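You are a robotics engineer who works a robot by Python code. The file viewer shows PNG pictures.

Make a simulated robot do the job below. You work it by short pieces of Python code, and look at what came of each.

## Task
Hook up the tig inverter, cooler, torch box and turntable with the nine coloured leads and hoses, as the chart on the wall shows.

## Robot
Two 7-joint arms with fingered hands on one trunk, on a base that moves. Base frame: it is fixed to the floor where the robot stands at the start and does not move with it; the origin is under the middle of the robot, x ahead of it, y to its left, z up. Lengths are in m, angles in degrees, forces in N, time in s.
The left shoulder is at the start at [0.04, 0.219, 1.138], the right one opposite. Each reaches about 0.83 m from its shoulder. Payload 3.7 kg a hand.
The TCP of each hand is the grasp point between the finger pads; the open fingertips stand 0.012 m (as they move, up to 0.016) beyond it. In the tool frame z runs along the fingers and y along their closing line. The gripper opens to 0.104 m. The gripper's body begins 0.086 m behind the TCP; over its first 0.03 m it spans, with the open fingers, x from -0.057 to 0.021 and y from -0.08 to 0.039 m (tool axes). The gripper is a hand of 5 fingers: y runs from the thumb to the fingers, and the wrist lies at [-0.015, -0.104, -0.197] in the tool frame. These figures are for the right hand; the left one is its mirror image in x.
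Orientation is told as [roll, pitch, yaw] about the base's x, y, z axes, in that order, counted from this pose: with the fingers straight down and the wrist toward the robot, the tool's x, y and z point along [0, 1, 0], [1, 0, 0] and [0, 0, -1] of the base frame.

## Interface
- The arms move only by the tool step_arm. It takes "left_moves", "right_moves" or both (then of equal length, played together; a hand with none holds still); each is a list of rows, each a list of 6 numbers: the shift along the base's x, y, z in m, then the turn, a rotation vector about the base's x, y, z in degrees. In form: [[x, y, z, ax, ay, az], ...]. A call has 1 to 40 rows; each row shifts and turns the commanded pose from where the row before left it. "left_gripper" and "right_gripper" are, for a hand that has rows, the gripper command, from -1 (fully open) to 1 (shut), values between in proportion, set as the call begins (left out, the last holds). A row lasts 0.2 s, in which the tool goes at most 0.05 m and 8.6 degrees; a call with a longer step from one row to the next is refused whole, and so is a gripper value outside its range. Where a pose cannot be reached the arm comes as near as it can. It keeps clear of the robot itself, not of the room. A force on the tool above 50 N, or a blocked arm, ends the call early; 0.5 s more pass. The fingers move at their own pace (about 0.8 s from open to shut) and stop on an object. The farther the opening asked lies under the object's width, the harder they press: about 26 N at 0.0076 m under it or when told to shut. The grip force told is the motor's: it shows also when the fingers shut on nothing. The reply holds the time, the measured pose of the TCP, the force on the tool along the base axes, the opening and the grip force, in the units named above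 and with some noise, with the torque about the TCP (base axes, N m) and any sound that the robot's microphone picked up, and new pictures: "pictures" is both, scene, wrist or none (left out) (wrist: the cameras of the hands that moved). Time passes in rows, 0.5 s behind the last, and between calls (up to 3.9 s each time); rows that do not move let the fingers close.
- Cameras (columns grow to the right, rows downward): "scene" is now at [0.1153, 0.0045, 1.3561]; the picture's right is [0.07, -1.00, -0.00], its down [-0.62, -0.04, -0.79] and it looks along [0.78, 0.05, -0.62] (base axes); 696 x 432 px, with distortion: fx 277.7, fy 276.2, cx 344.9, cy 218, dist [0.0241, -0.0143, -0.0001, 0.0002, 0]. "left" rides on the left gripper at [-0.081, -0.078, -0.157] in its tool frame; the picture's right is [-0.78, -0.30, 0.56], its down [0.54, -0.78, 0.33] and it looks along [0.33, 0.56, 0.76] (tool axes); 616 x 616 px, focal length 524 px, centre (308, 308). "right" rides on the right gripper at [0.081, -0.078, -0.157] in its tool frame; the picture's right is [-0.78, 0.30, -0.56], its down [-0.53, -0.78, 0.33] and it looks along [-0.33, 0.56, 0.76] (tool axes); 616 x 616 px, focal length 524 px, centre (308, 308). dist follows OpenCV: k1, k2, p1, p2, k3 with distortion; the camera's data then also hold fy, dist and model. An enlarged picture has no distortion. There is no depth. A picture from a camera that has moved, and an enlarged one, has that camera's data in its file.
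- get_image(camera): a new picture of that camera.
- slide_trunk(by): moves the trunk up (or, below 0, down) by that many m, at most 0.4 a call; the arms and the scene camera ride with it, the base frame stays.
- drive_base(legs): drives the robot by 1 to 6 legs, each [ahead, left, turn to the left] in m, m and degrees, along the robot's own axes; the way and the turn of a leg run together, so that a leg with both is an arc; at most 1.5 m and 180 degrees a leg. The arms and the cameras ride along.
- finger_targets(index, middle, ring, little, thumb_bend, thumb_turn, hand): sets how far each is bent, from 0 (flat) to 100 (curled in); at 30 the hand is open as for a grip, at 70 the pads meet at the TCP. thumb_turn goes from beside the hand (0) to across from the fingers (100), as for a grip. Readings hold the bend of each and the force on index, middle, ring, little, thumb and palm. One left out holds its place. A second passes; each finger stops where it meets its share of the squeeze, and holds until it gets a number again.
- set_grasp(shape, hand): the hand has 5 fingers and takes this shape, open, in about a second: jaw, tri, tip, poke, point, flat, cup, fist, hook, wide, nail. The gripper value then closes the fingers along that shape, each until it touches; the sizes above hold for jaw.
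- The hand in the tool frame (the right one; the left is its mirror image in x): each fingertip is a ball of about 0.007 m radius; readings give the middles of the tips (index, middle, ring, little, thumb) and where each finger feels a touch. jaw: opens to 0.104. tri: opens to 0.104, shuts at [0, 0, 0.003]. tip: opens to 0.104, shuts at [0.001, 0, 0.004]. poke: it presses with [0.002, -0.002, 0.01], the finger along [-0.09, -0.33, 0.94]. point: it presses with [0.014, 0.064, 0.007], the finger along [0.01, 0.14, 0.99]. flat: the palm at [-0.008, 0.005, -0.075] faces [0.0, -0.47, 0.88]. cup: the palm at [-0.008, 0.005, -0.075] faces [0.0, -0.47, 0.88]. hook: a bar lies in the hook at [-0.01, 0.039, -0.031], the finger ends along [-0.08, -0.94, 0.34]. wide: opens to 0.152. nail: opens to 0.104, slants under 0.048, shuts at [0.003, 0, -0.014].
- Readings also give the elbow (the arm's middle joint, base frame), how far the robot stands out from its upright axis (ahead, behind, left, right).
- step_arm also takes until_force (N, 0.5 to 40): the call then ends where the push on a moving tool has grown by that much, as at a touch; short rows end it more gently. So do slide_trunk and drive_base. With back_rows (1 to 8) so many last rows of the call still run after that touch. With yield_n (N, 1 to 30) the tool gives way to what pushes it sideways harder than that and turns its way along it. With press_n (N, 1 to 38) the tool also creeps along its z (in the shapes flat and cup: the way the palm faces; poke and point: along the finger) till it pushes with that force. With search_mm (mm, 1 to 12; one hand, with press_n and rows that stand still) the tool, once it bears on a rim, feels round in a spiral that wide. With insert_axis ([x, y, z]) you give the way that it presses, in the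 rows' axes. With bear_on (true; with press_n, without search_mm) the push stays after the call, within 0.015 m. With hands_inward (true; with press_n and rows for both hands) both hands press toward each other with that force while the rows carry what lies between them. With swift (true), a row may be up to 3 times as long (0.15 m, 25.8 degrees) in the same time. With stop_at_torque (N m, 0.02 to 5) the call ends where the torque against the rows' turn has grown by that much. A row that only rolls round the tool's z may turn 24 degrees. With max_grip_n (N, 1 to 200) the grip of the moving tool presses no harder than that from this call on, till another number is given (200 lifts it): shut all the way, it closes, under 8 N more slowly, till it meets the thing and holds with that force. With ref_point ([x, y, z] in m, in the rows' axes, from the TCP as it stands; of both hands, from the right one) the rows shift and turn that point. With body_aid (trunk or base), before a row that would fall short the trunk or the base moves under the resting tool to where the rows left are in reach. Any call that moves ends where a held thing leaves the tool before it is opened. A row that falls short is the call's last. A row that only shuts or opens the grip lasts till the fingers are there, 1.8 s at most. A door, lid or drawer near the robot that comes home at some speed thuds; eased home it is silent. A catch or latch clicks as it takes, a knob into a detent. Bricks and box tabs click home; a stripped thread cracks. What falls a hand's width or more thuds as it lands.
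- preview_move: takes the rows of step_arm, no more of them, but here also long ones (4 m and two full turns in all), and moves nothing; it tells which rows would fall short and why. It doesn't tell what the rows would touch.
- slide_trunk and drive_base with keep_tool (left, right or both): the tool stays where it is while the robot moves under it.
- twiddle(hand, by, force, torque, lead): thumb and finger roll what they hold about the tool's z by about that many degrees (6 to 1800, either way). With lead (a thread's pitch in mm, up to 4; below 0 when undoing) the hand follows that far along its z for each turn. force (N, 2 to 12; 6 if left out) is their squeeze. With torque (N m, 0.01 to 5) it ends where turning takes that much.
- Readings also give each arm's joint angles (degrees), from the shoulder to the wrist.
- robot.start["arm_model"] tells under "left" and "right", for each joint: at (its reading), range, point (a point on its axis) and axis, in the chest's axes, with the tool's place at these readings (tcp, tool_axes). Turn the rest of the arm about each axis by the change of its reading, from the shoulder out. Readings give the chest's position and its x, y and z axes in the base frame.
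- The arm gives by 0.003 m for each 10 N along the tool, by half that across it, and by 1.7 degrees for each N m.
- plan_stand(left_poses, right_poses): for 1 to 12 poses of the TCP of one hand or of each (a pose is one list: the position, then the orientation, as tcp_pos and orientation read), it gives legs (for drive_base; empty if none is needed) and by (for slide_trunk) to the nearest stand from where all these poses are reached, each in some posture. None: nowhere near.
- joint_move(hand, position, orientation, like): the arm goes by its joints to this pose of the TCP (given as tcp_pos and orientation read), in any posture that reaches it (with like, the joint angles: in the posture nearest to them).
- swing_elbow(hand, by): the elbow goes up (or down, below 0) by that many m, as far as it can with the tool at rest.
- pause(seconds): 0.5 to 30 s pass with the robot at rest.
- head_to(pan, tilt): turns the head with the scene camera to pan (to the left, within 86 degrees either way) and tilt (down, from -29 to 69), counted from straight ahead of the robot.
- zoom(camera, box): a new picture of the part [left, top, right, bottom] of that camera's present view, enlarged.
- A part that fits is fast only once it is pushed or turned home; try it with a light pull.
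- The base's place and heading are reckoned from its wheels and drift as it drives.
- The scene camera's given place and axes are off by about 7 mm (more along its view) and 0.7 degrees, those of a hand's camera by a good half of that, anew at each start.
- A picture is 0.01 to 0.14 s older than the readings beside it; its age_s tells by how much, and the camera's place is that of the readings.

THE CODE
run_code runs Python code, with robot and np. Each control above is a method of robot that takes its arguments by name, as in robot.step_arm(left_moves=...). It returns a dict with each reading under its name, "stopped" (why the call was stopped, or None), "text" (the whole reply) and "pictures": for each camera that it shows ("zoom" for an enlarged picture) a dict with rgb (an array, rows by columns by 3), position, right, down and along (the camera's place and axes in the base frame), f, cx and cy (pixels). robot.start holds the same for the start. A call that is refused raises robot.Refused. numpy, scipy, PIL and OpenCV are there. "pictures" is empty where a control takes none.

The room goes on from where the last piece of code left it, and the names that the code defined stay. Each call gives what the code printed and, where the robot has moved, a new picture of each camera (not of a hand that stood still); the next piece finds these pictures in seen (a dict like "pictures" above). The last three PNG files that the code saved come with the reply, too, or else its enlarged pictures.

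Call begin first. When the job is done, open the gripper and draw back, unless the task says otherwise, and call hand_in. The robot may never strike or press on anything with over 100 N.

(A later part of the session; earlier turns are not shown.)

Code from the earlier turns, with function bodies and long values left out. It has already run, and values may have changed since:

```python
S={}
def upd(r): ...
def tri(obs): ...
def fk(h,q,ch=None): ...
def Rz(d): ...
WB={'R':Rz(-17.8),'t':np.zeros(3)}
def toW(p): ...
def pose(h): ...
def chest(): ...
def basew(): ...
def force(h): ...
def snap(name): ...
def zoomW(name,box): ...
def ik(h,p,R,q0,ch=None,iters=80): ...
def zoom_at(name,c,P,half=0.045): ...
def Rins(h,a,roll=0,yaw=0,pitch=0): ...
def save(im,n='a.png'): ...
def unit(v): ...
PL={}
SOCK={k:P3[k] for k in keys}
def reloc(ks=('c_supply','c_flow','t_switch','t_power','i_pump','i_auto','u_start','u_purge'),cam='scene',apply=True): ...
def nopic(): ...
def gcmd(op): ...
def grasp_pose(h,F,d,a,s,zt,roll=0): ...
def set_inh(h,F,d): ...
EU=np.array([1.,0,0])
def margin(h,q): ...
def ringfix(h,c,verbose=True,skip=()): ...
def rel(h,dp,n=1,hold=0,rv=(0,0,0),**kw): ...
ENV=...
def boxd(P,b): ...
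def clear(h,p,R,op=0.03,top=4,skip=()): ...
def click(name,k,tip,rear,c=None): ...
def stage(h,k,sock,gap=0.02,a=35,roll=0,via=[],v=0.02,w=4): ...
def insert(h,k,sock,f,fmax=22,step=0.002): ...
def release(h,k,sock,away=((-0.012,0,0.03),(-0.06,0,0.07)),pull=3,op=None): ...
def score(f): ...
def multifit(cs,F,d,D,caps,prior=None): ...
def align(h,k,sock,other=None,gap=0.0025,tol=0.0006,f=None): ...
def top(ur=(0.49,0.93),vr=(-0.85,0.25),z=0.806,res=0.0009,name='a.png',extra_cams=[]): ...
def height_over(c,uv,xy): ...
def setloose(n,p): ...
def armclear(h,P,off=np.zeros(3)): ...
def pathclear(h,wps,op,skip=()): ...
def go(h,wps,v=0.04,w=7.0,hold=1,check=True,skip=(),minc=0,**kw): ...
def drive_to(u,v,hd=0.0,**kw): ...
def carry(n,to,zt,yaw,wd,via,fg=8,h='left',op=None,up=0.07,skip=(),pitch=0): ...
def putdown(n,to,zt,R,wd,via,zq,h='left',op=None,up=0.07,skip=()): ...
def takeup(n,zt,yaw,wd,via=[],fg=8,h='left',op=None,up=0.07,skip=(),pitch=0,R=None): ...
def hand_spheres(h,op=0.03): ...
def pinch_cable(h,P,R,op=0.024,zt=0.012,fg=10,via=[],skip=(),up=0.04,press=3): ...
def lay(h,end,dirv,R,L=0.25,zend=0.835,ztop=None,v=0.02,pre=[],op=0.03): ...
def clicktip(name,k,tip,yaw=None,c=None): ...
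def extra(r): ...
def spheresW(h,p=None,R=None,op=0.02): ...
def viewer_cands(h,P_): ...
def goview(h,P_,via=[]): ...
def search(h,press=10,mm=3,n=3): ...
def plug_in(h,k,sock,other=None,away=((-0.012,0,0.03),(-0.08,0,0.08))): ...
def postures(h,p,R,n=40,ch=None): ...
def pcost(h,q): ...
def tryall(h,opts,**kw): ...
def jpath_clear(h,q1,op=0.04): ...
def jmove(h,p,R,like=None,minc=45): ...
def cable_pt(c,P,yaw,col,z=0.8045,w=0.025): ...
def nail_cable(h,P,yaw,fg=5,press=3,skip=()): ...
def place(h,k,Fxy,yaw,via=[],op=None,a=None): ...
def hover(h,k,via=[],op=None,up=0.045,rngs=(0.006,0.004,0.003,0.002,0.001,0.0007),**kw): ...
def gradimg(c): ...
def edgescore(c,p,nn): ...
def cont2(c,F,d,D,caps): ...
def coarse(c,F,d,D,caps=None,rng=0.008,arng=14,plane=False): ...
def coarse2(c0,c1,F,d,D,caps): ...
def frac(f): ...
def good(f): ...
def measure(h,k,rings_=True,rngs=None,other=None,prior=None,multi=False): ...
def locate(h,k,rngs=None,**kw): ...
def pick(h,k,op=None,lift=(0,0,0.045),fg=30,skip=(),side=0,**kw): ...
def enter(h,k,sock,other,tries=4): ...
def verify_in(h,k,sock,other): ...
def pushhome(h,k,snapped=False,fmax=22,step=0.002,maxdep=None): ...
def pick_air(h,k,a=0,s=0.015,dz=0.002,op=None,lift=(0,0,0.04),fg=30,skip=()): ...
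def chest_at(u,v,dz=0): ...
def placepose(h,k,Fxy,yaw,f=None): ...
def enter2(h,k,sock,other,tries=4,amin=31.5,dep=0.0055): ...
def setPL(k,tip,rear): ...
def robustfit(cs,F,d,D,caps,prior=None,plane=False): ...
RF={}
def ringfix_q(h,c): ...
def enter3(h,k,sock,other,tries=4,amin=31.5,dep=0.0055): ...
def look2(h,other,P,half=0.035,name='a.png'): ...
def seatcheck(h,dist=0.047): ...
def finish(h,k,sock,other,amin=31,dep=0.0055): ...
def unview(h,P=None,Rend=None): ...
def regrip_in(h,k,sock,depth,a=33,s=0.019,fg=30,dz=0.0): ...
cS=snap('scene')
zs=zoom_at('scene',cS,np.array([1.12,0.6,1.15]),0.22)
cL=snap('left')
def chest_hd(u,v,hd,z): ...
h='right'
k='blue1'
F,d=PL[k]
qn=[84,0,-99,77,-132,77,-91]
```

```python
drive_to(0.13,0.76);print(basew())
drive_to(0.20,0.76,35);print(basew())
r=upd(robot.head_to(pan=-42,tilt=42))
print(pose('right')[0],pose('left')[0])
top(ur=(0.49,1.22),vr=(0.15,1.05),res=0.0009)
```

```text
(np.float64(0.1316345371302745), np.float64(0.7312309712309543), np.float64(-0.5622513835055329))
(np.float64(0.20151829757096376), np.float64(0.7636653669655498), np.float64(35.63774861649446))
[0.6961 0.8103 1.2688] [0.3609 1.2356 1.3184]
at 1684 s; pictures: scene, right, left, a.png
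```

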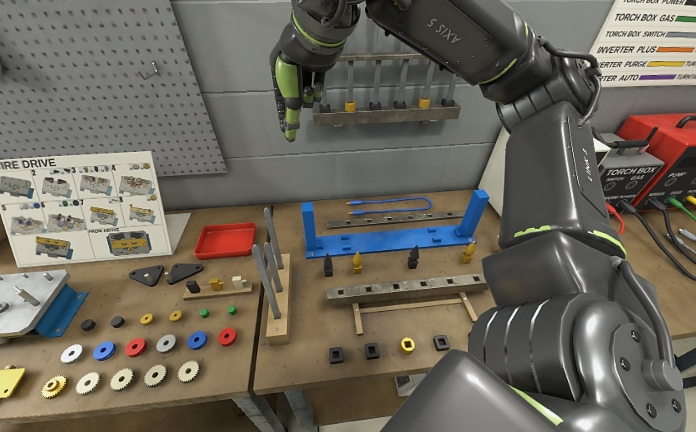

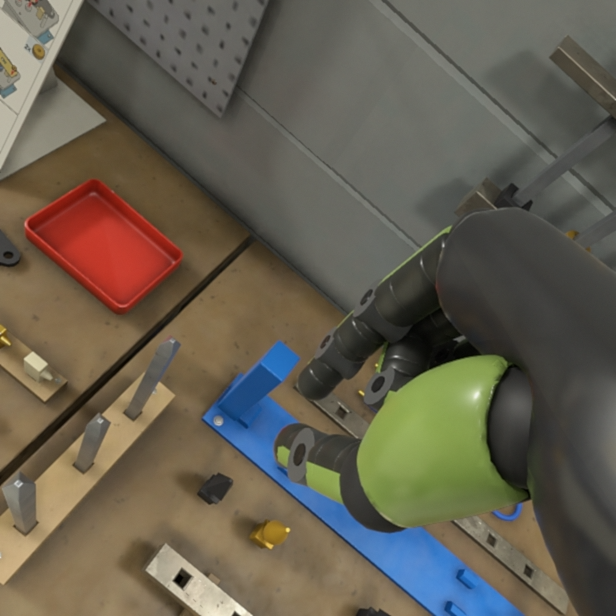

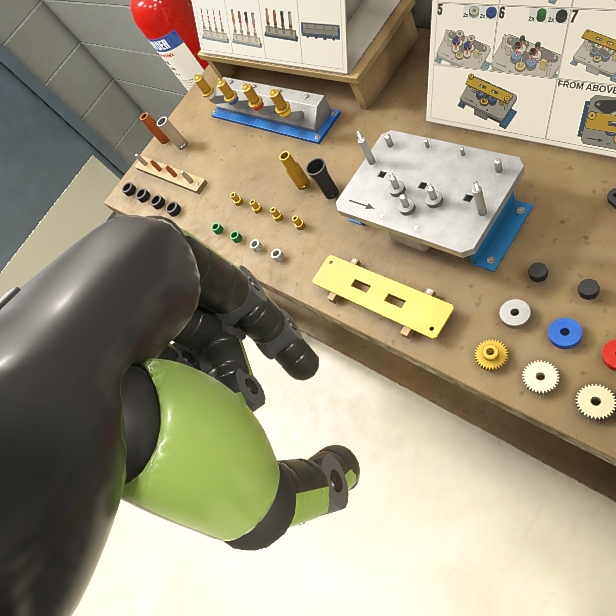

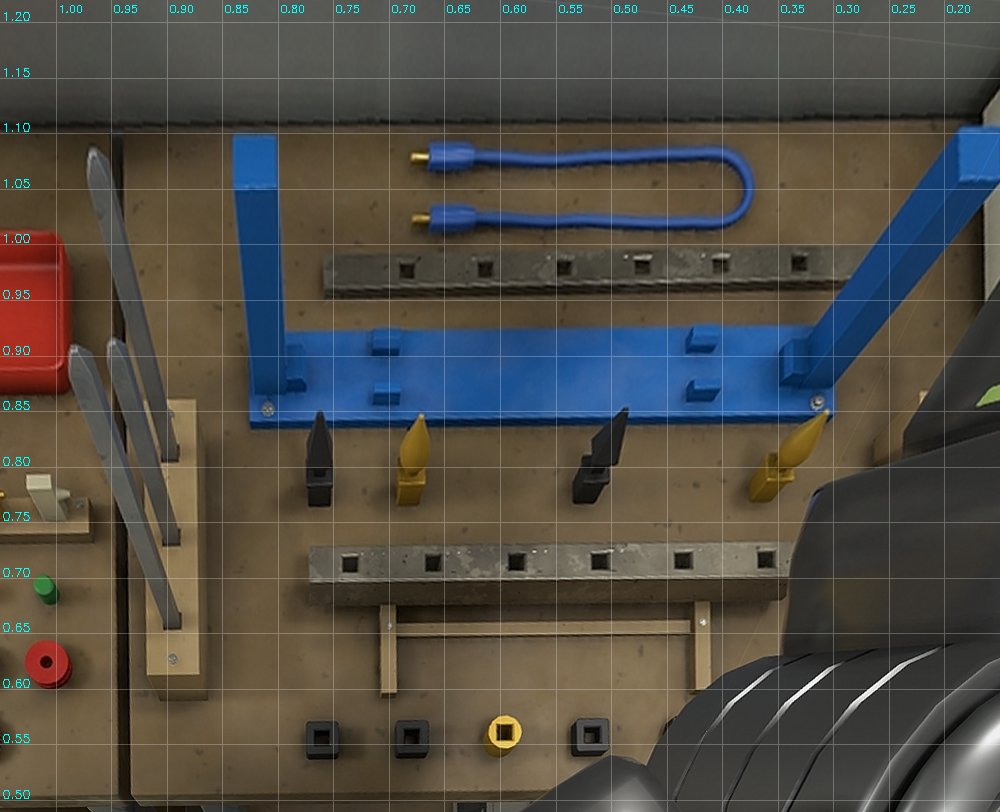

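```python
WB['t']=WB['t']+np.array([0.002,0.010,0])
F,d=PL[k];p,R=grasp_pose(h,F,d,a=0,s=0.016,zt=0.012,roll=-4);q,e=ik(h,p,R,S[h+'_joint angles']);print(q.round(0),e,margin(h,q),S[h+'_joint angles'])
go(h,[(np.array([0.80,0.64,1.20]),Rins(h,0,-4,95)),(np.array([0.93,0.62,1.02]),Rins(h,0,-4,95))],minc=20,**{h+'_gripper':gcmd(0.028)})
upd(robot.slide_trunk(by=-0.05))
f=hover(h,k,via=[(np.array([0.985,0.625,0.92]),Rins(h,0,-4,95))],a=0,s=0.016,roll=-4,op=0.028);save(np.hstack(f['ims']));print(S[h+'_joint angles'],toW(S['right_elbow']))
```

```text
[  68.   49. -103.   37. -101.   23. -142.] 0.0 29.538153210291 [118.5, 60.2, -75.8, 115.3, -94.5, 100.5, -104.7]
clear [(6, 'thumb', 'flatbar'), (16, 'th2', 'flatbar')]
locate blue1 [1.0211 0.6723 0.8089] yaw 91.2 pitch 0.0 moved [-0.5  0.4  0.5] [(208, 212, 0.21)] 
[74.4, 63.9, -94.4, 56.1, -110.8, 34.6, -141.7] [0.6474 0.479  1.1434]
at 1691 s; pictures: scene, right, left, a.png
```

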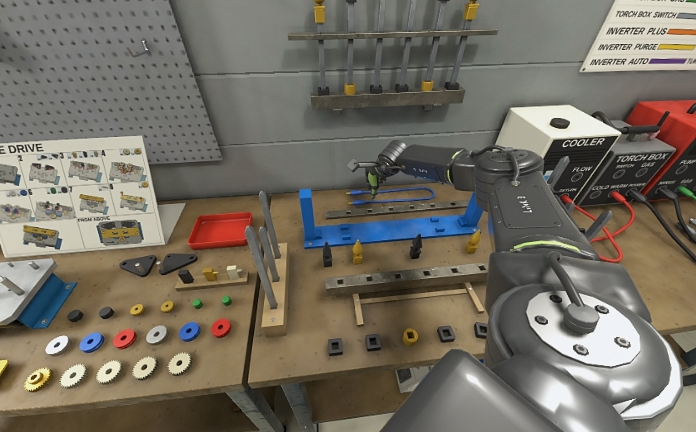

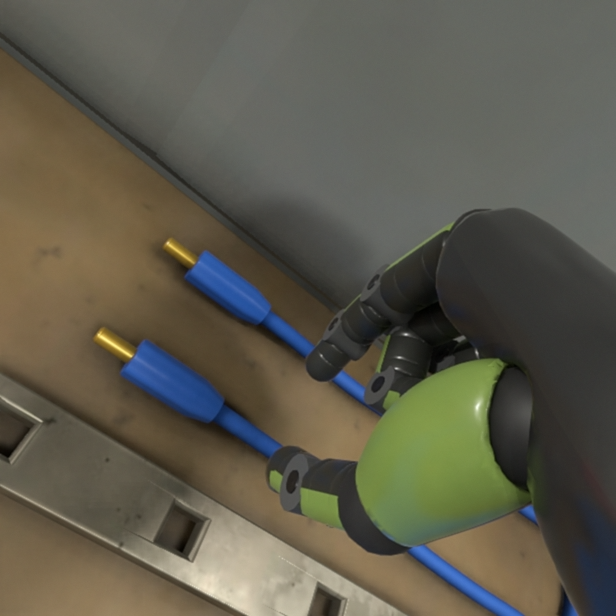

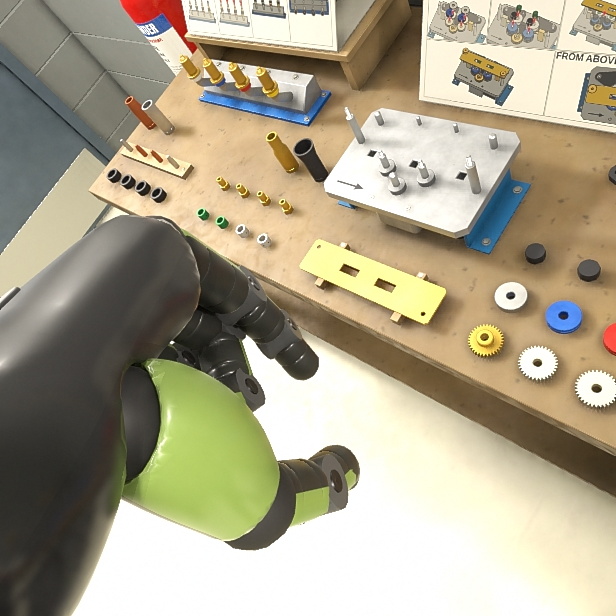

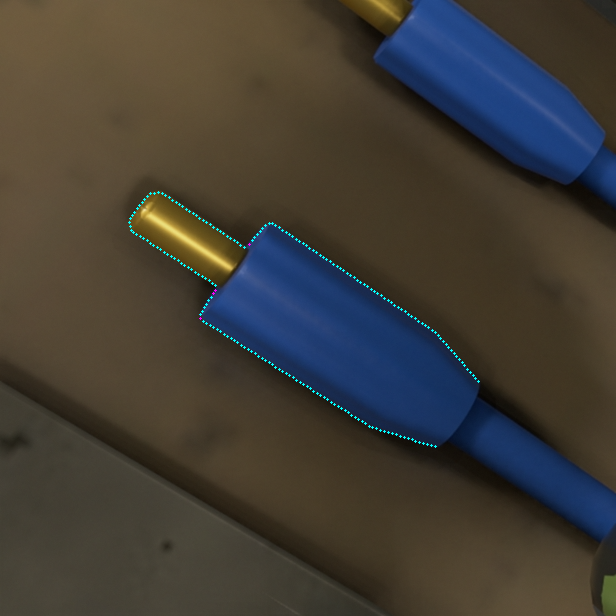

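```python
f=pick(h,k,a=0,s=0.016,roll=-4,op=0.027)
assert good(f) and S[h+'_finger forces'][0]>15
go(h,[(np.array([0.975,0.63,0.95]),Rins(h,0,0,85,-10))],v=0.012,w=3,minc=15)
upd(robot.slide_trunk(by=min(0.06,S['trunk travel left (down, up)'][1]-0.005)))
go(h,[(np.array([0.965,0.60,1.10]),Rins(h,0,0,70,-30)),(np.array([0.965,0.57,1.25]),Rins(h,0,0,58,-50))],v=0.012,w=3,minc=20,hold=3)
print(S[h+'_finger forces'],force(h).round(1))
```

```text
at [0.9 0.3 1.4] [-0.   0.3  3. ] [0.1, 0.0, 0.0, 0.0, 2.6, 0.1]
shut 0.0079 [25.0, 0.0, 0.0, 0.0, 26.5, 0.0] [-0.8  0.5  1.9] []
lifted 0.0078 [23.7, 0.0, 0.0, 0.0, 24.2, 0.1]
  tip [1.0236 0.6877 0.8499] yaw 91.4 pitch -0.3 | toolF [14.7  1.5  8.4] a 0.3 dy -0.00 [(114, 116, 0.1)] 
[22.7, 0.1, 0.0, 0.1, 21.1, 0.0] [ 0.  -0.2 -1.4]
at 1710 s; pictures: scene, right, left, 2543_zoom.png
```

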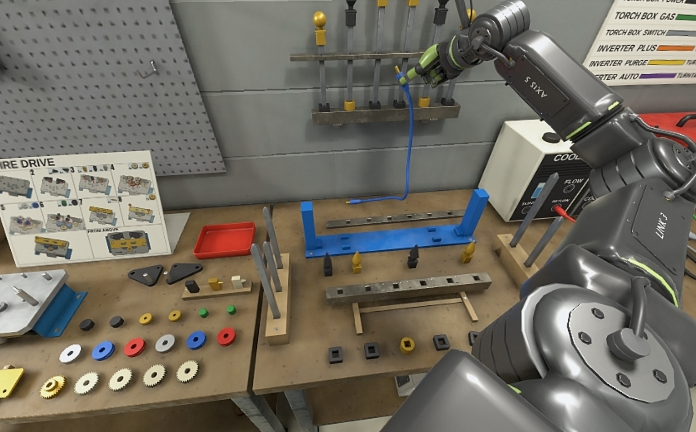

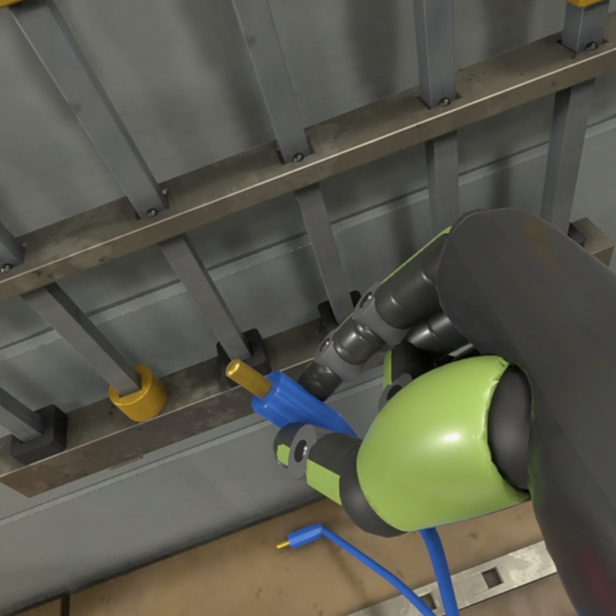

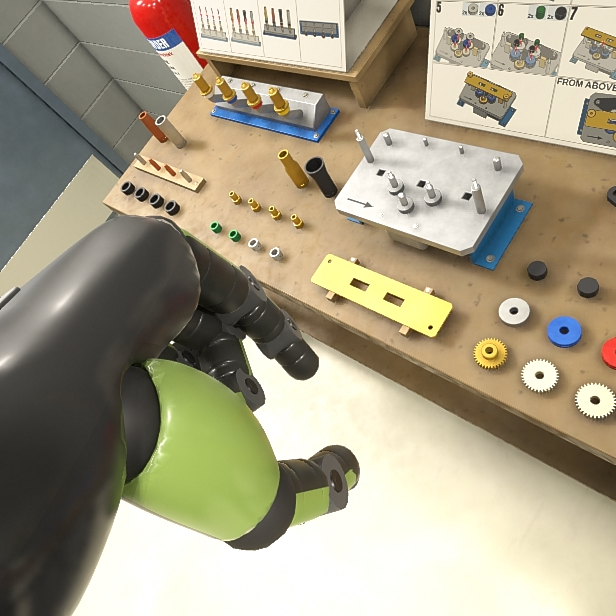

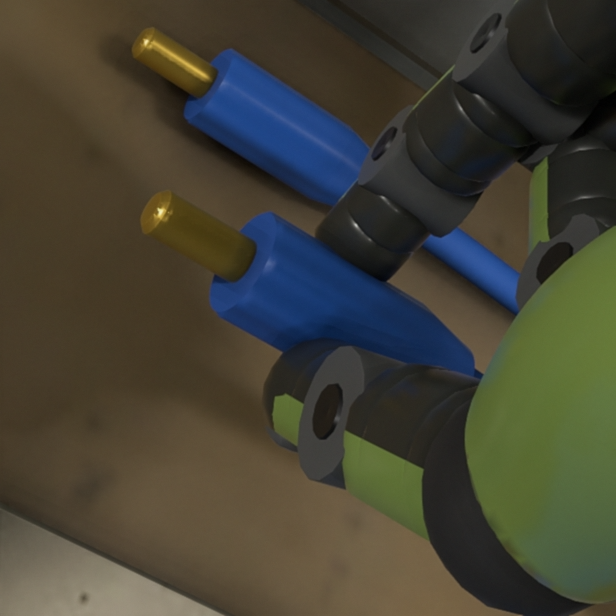

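```python
f=measure(h,k,rings_=False);print(S[h+'_opening'],S[h+'_finger forces'],S[h+'_touch'],S[h+'_fingertips'][0],S[h+'_fingertips'][4])
upd(robot.pause(seconds=6))
f=measure(h,k,rings_=False);print(S[h+'_opening'],S[h+'_finger forces'],S[h+'_touch']);save(np.hstack(f['ims']))
```

```text
tip [0.9688 0.5923 1.2766] yaw 70.3 pitch 55.5 | toolF [18.1 -5.2  1.1] a -6.3 dy -0.12 [(103, 106, -0.14)] 
0.0069 [23.3, 0.0, 0.0, 0.1, 21.7, 0.0] [[0.0007, 0.0072, 0.0053], None, None, None, [-0.0014, -0.0089, 0.0054]] [0.0005, 0.0098, 0.0043] [-0.0023, -0.0127, 0.0034]
  tip [0.9713 0.5904 1.2783] yaw 60.8 pitch 58.9 | toolF [19.2 -3.6  0.6] a -9.0 dy -0.03 [(100, 104, -0.15)] 
0.0069 [22.8, 0.1, 0.0, 0.1, 21.4, 0.0] [[0.0012, 0.0062, 0.0056], None, None, None, [0.0007, -0.009, 0.0055]]
at 1718 s; pictures: scene, a.png
```

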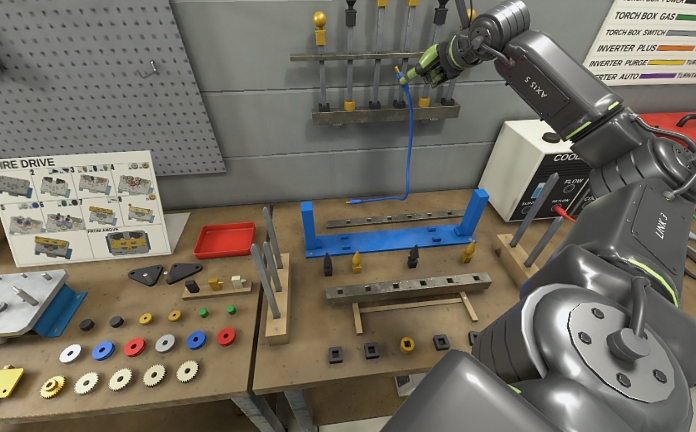

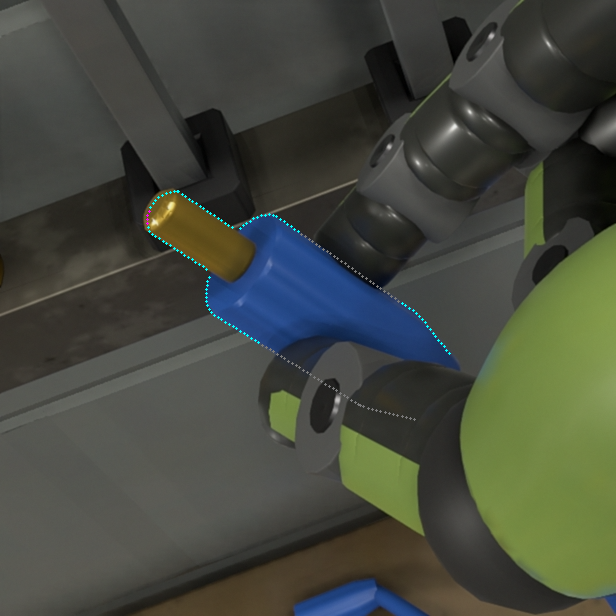

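```python
go(h,[(np.array([0.975,0.585,1.38]),Rins(h,0,0,48,-68)),(np.array([0.985,0.60,1.45]),Rins(h,0,0,42,-78))],v=0.01,w=3,minc=20,hold=2)
go(h,[(np.array([0.94,0.60,1.60]),Rins(h,0,0,38,-88))],v=0.015,w=3,minc=20,hold=4)
print(S[h+'_opening'],S[h+'_finger forces'],force(h).round(1),S[h+'_joint angles'])
```

```text
0.0069 [23.0, 0.1, 0.0, 0.1, 21.0, 0.0] [ 0.2  0.2 -0.5] [126.1, 62.7, -61.6, 74.0, -142.2, 74.8, -68.8]
at 1727 s; pictures: scene, right
```

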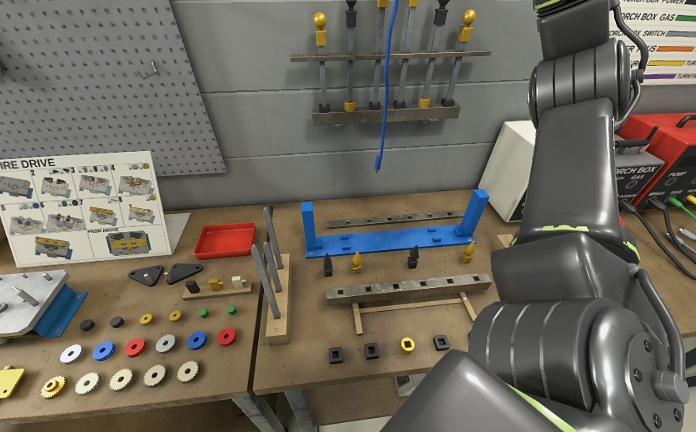

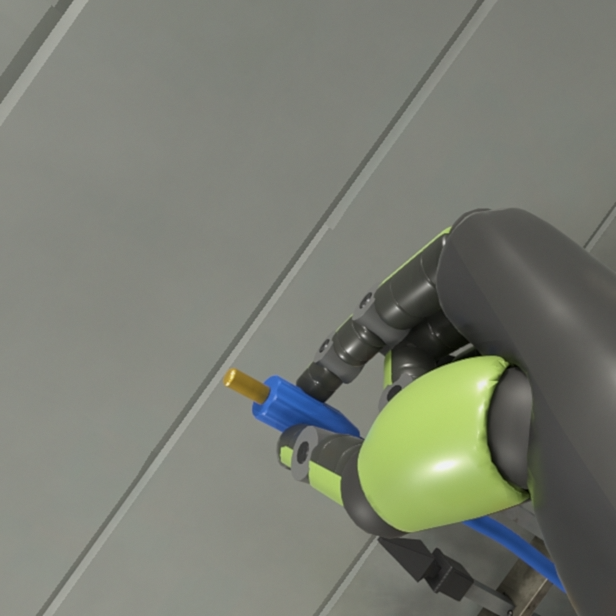

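```python
tryall(h,[[(np.array([0.86,0.68,1.70]),Rins(h,0,0,55,-88)),(np.array([0.76,0.80,1.74]),Rins(h,0,0,70,-88))],[(np.array([0.86,0.66,1.68]),Rins(h,0,0,50,-90)),(np.array([0.78,0.74,1.73]),Rins(h,0,0,55,-95))]],v=0.015,w=3,hold=3)
print(S[h+'_opening'],S[h+'_finger forces'],S[h+'_joint angles'],pose(h)[0])
upd(robot.head_to(pan=-10,tilt=35))
r=upd(robot.drive_base(legs=[[-0.04,0,-35.6]]));print(basew(),pose(h)[0],pose('left')[0],r['stopped'],S[h+'_opening'])
```

```text
0.0067 [22.4, 0.0, 0.1, 0.0, 20.6, 0.1] [141.9, 34.4, -54.4, 57.5, -123.9, 85.2, -75.6] [0.7588 0.8008 1.7385]
(np.float64(0.1653300934196265), np.float64(0.7590985875103721), np.float64(-0.6622513835055308)) [0.6344 0.456  1.7378] [0.5756 1.0476 1.314 ] None 0.0067
at 1741 s; pictures: scene, right, left
```

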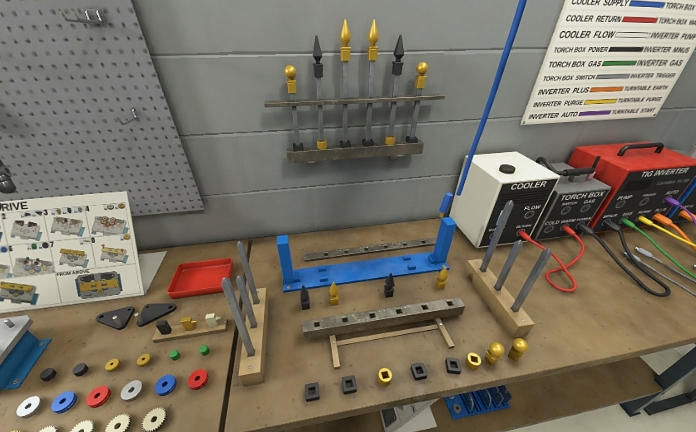

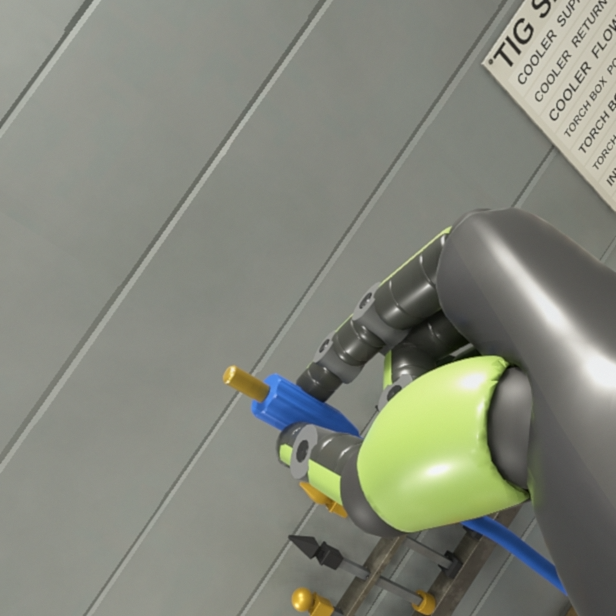

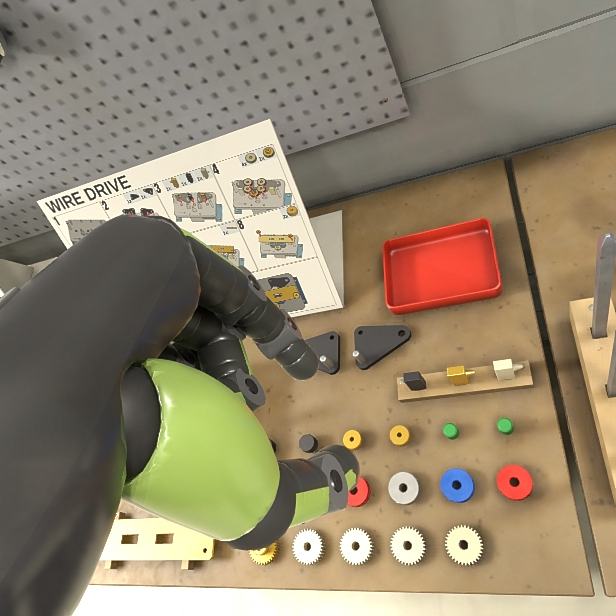

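```python
drive_to(0.17,0.0);print(basew(),S[h+'_opening'])
upd(robot.head_to(pan=0,tilt=42))
reloc(['c_supply','c_flow','t_switch','t_gas','i_pump','t_cold','i_trigger'])
go('left',[(np.array([0.50,0.42,1.33]),None)])
tryall(h,[[(np.array([0.70,-0.08,1.62]),Rins(h,0,0,45,-82)),(np.array([0.82,0.135,1.48]),Rins(h,0,0,55,-70))]],v=0.015,w=3,hold=8)
upd(robot.pause(seconds=4));print(S[h+'_opening'],S[h+'_finger forces'])
save(zoomW('scene',[200,130,460,380])['rgb'])
```

```text
(np.float64(0.17890779836527462), np.float64(-9.517954018072386e-05), np.float64(0.13774861649446635)) 0.0067
reloc 7 shift mm [-5.6 -7.7] deg -0.25 res mm [0.07 0.08 0.05 0.11 0.07 0.11 0.19] base [ 0.175 -0.006 -0.215]
0.0064 [21.8, 0.1, 0.0, 0.0, 20.1, 0.0]
at 1770 s; pictures: scene, right, left, a.png
```

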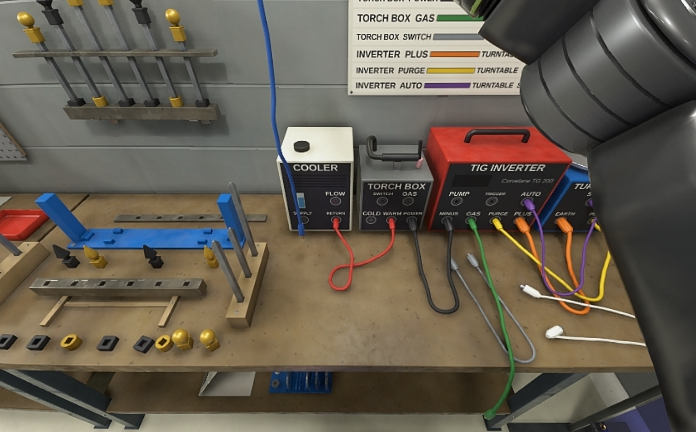

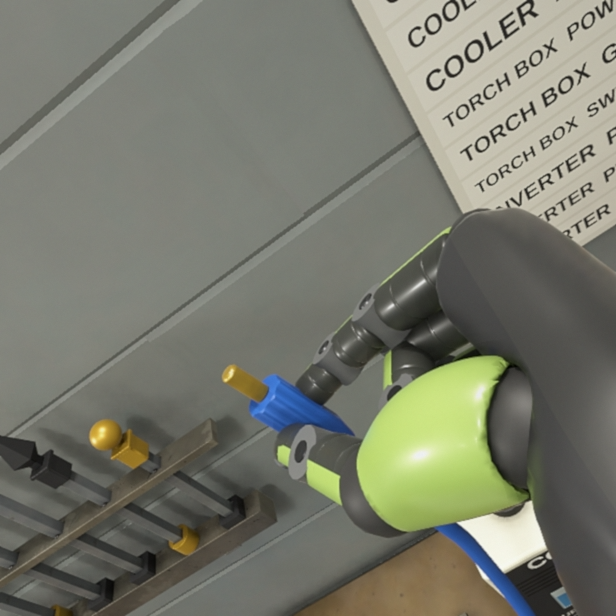

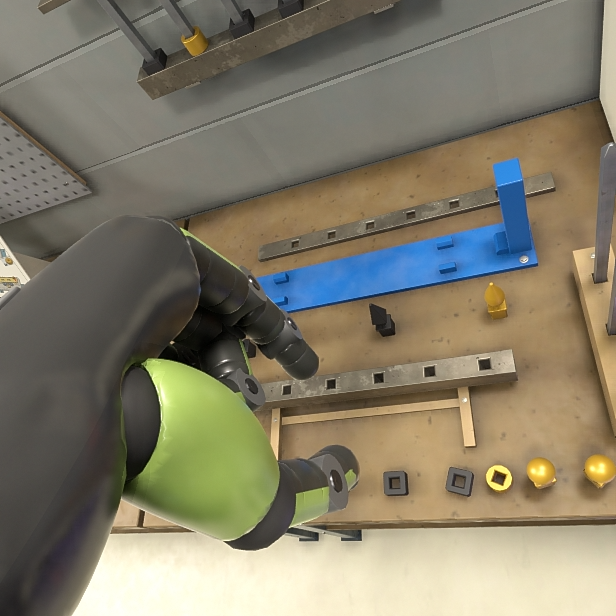

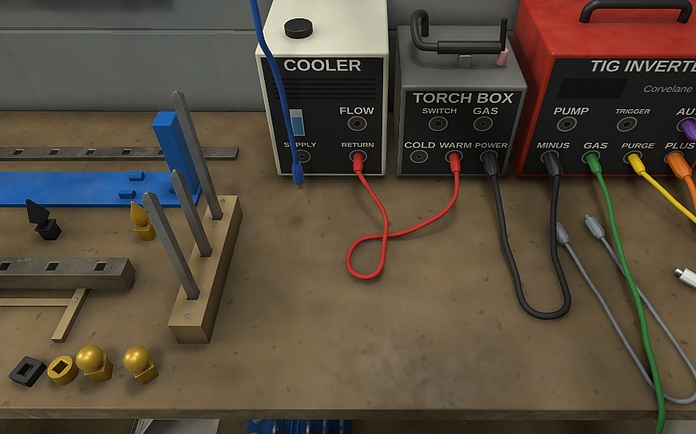

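```python
go(h,[(np.array([0.825,0.138,1.415]),Rins(h,0,0,55,-68))],v=0.01,w=3,hold=4)
go(h,[(np.array([0.77,0.138,1.385]),Rins(h,0,0,53,-64)),(np.array([0.71,0.138,1.325]),Rins(h,0,0,50,-56)),(np.array([0.645,0.12,1.23]),Rins(h,0,0,47,-45)),(np.array([0.60,0.04,1.13]),Rins(h,0,0,42,-30)),(np.array([0.61,-0.06,1.06]),Rins(h,0,0,35,-15))],v=0.015,w=4,hold=2)
upd(robot.slide_trunk(by=-0.08,keep_tool='left'))
f=measure(h,k,rings_=False);print(S[h+'_opening'],S[h+'_finger forces'])
top(vr=(-0.55,0.3))
```

```text
tip [ 0.6369 -0.0389  0.9817] yaw 39.0 pitch 18.3 | toolF [17.7 -3.   5.7] a -3.1 dy -0.07 [(106, 109, 0.06)] 
0.0064 [22.2, 0.1, 0.1, 0.0, 20.2, 0.1]
at 1784 s; pictures: scene, right, a.png
```

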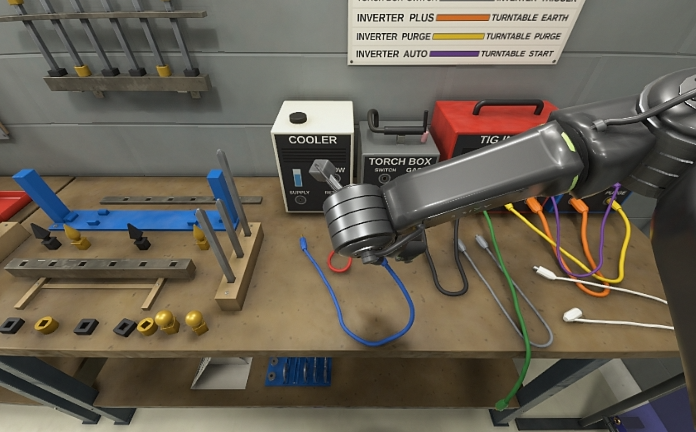

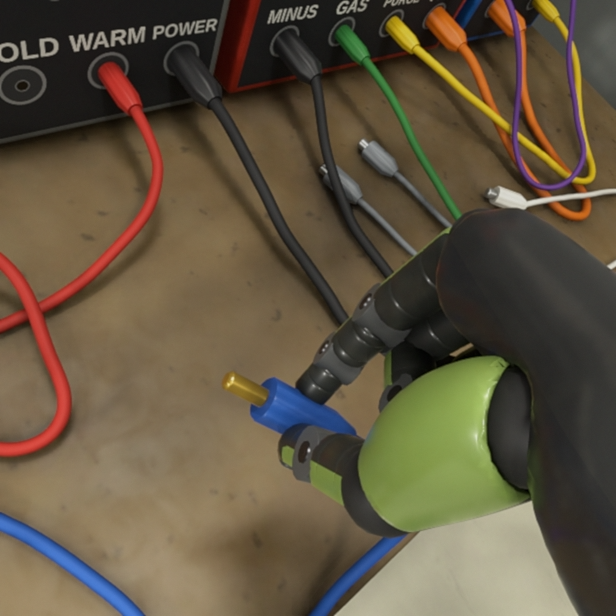

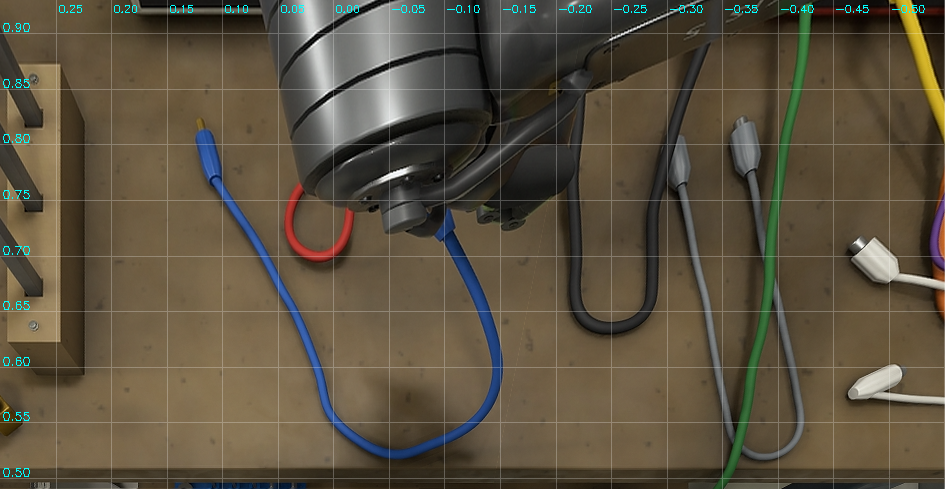

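```python
go(h,[(np.array([0.69,-0.12,0.90]),Rins(h,-3,0,15,0))],v=0.015,w=4,hold=2)
f=measure(h,k,rings_=False)
place(h,k,(0.735,-0.125),8)
p,R=pose(h);go(h,[(p+[-0.02,-0.02,0.09],R),(np.array([0.66,-0.30,1.07]),Rins('right',15,0,50))])
go('left',[(np.array([0.58,0.27,1.28]),None)])
top(vr=(-0.55,0.3))
```

```text
tip [ 0.7247 -0.1082  0.8938] yaw 16.3 pitch 1.5 | toolF [18.7 -1.6  6.4] a -4.6 dy -0.02 [(104, 107, 0.02)]
at 1797 s; pictures: scene, right, left, a.png
```

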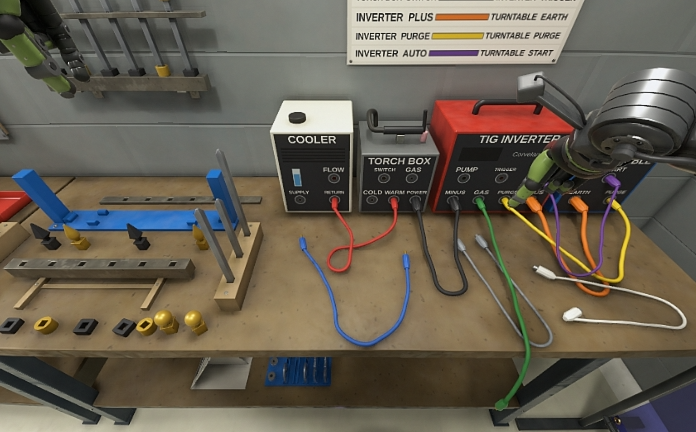

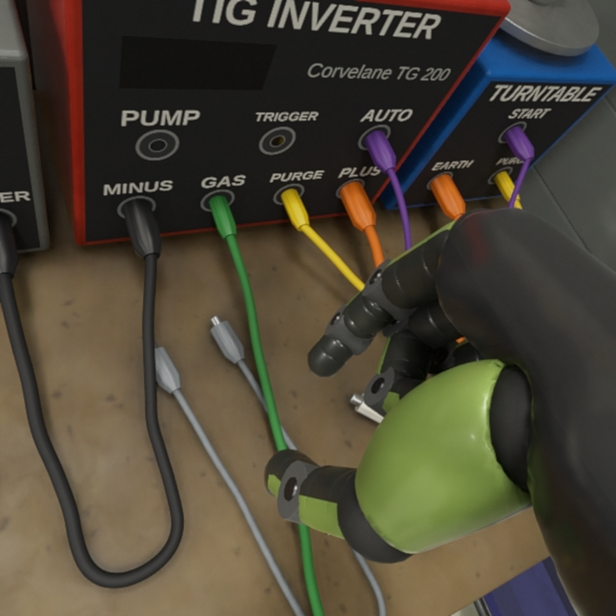

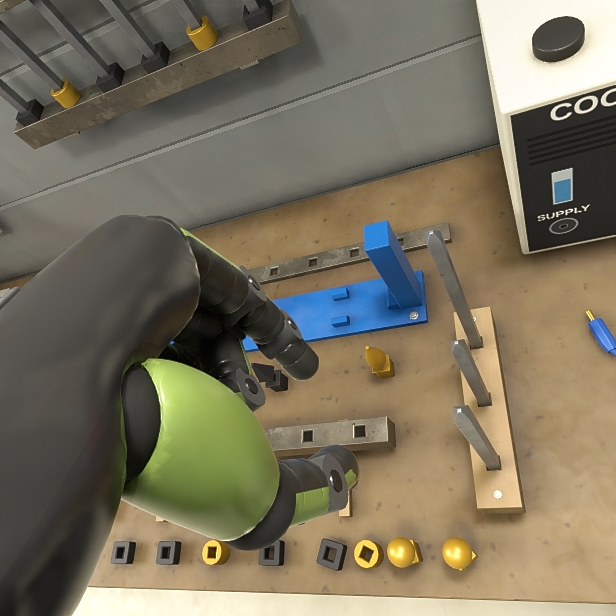

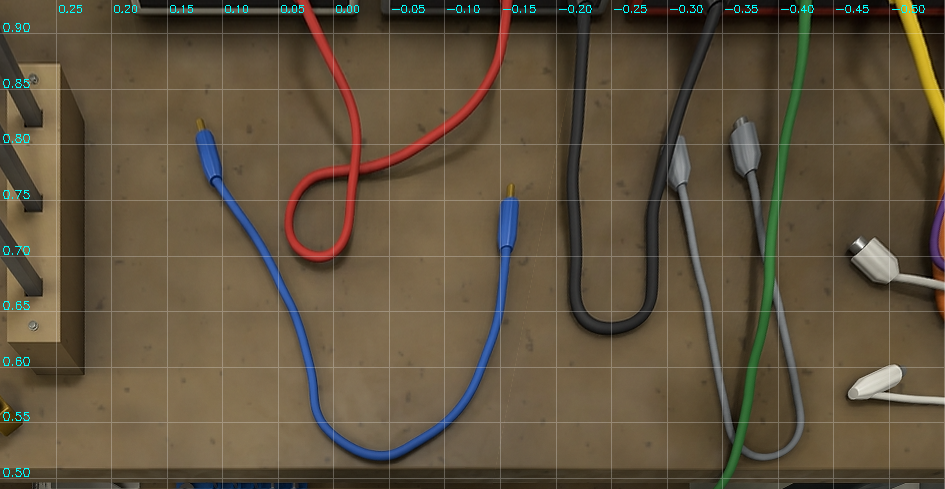

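```python
setPL('blue1',(0.762,-0.160),(0.707,-0.155));setPL('blue2',(0.82,0.122),(0.767,0.106))
h='left';k='blue2';F,d=PL[k]
def stands(h,poses,bases,q0,z=1.14):
    for b in bases:
        ch=chest_hd(b[0],b[1],b[2] if len(b)>2 else 0,z);q=q0;o=[]
        for p,R in poses:
            q,e=ik(h,p,R,q,ch);ac=armclear(h,fk(h,q,ch)[2]);o.append('%s e%.3f m%.0f %s'%(q.round(0).astype(int).tolist(),e,margin(h,q),ac))
        print(b,' | '.join(o))
def seatpose(h,sock,a=33): R=Rins(h,a);return SOCK[sock]-0.016*EU,R
pp=grasp_pose(h,F,d,a=35,s=0.019,zt=0.012);print(clear(h,*pp,0.029,5))
stands(h,[pp,seatpose(h,'c_supply')],[(0.22,-0.22),(0.22,-0.15),(0.22,-0.08),(0.19,-0.15),(0.19,-0.08),(0.22,0.0)],[80,25,-99,70,37,-88,160])
```

```text
blue1 [ 0.7459 -0.1585  0.8085] -5.2
blue2 [0.8045 0.1173 0.8085] 16.8
[(1, 'idx', 'table'), (2, 'thumb', 'table'), (13, 'little', 'table'), (14, 'ring', 'table'), (15, 'idx1', 'table')]
(0.22, -0.22) [69, 38, -91, 87, 32, -101, 171] e0.000 m1 (93, 'link1', 'pickets') | [77, 35, -91, 67, 35, -80, 144] e0.000 m28 (81, 'link3', 'pickets')
(0.22, -0.15) [65, 29, -85, 84, 28, -109, 171] e0.000 m1 (68, 'link1', 'pickets') | [74, 27, -85, 67, 30, -88, 146] e0.000 m26 (51, 'link3', 'pickets')
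(0.22, -0.08) [63, 18, -81, 78, 24, -114, 171] e0.002 m1 (51, 'link1', 'pickets') | [73, 17, -82, 62, 27, -93, 147] e0.000 m22 (30, 'link3', 'pickets')
(0.19, -0.15) [70, 25, -91, 75, 33, -103, 171] e0.000 m1 (87, 'link1', 'pickets') | [78, 21, -91, 54, 35, -81, 144] e0.000 m28 (79, 'link3', 'pickets')
(0.19, -0.08) [67, 15, -87, 69, 29, -108, 171] e0.000 m1 (72, 'link1', 'pickets') | [76, 12, -87, 49, 31, -86, 145] e0.000 m27 (61, 'link3', 'pickets')
(0.22, 0.0) [63, 4, -81, 64, 23, -114, 171] e0.011 m1 (41, 'link1', 'pickets') | [73, 5, -82, 52, 25, -95, 149] e0.000 m20 (19, 'link3', 'pickets')
at 1797 s; pictures: none, as the robot has not moved
```

```python
drive_to(0.21,-0.22)
reloc(['c_supply','c_flow','t_switch','t_gas','i_pump','t_cold','i_trigger'])
f=hover(h,k,via=[(np.array([0.68,0.07,1.08]),Rins('left',22,0,-25))],a=34);save(np.hstack(f['ims']));print(S[h+'_joint angles'])
assert good(f)
f=pick(h,k,a=34,zt=0.0115)
print(S[h+'_joint angles'])
```

```text
reloc 7 shift mm [ 1.2 -4.2] deg 0.07 res mm [0.05 0.07 0.07 0.05 0.07 0.03 0.08] base [ 0.212 -0.219  0.06 ]
clear []
locate blue2 [0.8016 0.1156 0.8093] yaw 15.8 pitch -1.2 moved [-2.9 -1.7  0.8] [(199, 199, -0.22)] 
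[71.8, 40.8, -90.5, 97.4, 35.8, -109.9, 173.3]
at [0.4 0.1 0.8] [-0.3 -0.4  1.1] [0.0, 0.1, 0.0, 0.0, 0.5, 0.1]
shut 0.0129 [10.7, 0.0, 0.1, 0.1, 10.8, 0.0] [ 1.4 -0.3  0.7] []
lifted 0.0132 [10.2, 0.0, 0.0, 0.0, 10.1, 0.0]
  tip [0.8217 0.1225 0.8432] yaw 14.1 pitch -1.3 | toolF [-11.    2.1  24.7] a 35.5 dy -0.03 [(111, 120, 0.22)] 
[71.2, 39.8, -87.7, 89.3, 33.3, -104.5, 166.5]
at 1813 s; pictures: scene, right, left, a.png
```

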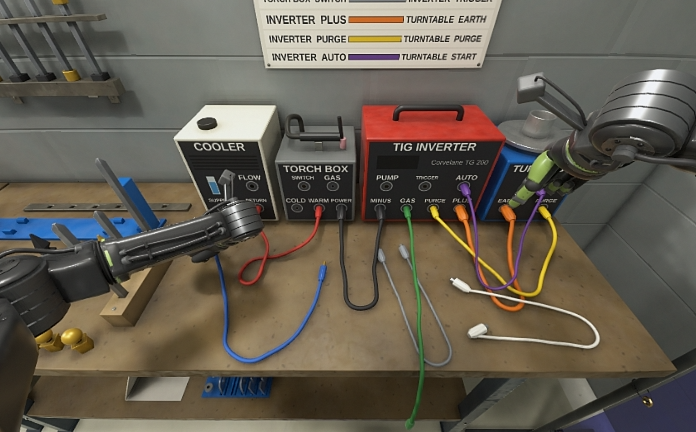

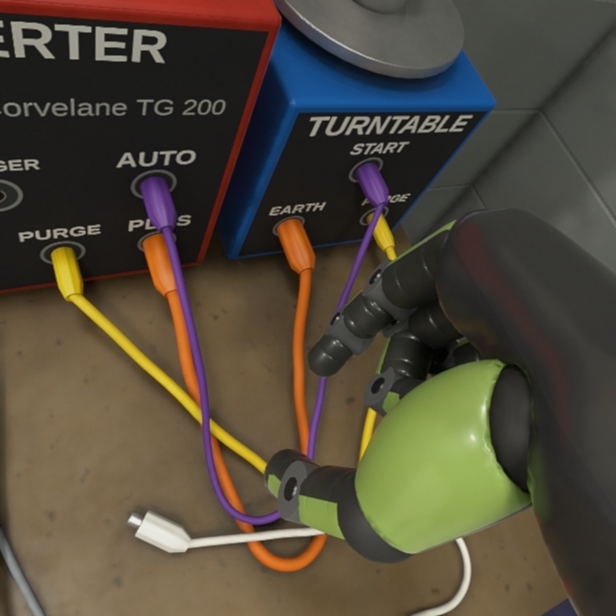

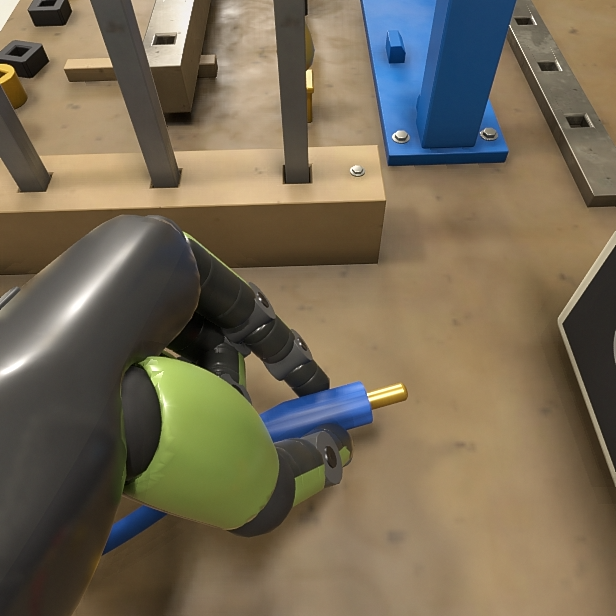

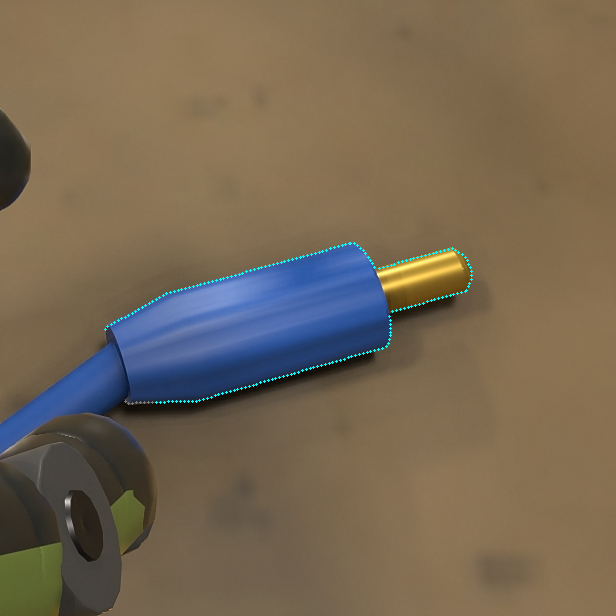

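```python
def fixdepth(h,f,off=0.0035):
    # slide the estimate along the line of sight till the plug's axis passes between the fingertips
    p,R=pose(h);los=unit(f['F']-f['c']['position']);M=p+R@np.array([0,0,off]);n=unit(np.cross(R[:,1],f['d']))
    t=((M-f['F'])@n)/(los@n);F=f['F']+los*t;set_inh(h,F,f['d']);print('depth shift mm',round(t*1000,1),(R.T@(F-p)*1000).round(1))
fixdepth(h,f)
stage(h,k,'c_supply',gap=0.025,a=35)
seatcheck(h)
ok=goview('right',SOCK['c_supply']-0.03*EU)
f=measure(h,k,other='right' if ok else None);save(np.hstack(f['ims']));print(S[h+'_finger forces'],S[h+'_opening'],RF.get(h,[0]*5)[4],RF.get('right',[0]*5)[4])
```

```text
depth shift mm -12.2 [-15.1  -2.5  14.2]
clear at seat [(8, 'idx', 'cooler'), (8, 'thumb', 'cooler'), (12, 'cam', 'cooler'), (18, 'idx1', 'cooler')]
[] [73.3, 41.4, -89.0, 80.6, 29.7, -85.5, 151.8] 0.0127
seat: every row is in reach [ 74.  33. -89.  64.  31. -79. 146.] 26
viewer [ 0.8243 -0.181   0.9465] [-25. -19.  79.] [107.8, 15.9, -131.4, 81.3, -132.3, -4.1, -141.3]
  tip [0.886  0.1319 0.8609] yaw 1.7 pitch 3.0 | toolF [-14.8  -0.8  12.9] a 32.5 dy 0.00 [(115, 124, -0.22), (122, 127, -0.17)] 
[10.2, 0.1, 0.0, 0.0, 10.1, 0.0] 0.0134 ['c_supply'] ['c_supply', 'c_flow', 't_cold']
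at 1819 s; pictures: scene, right, left, a.png
```

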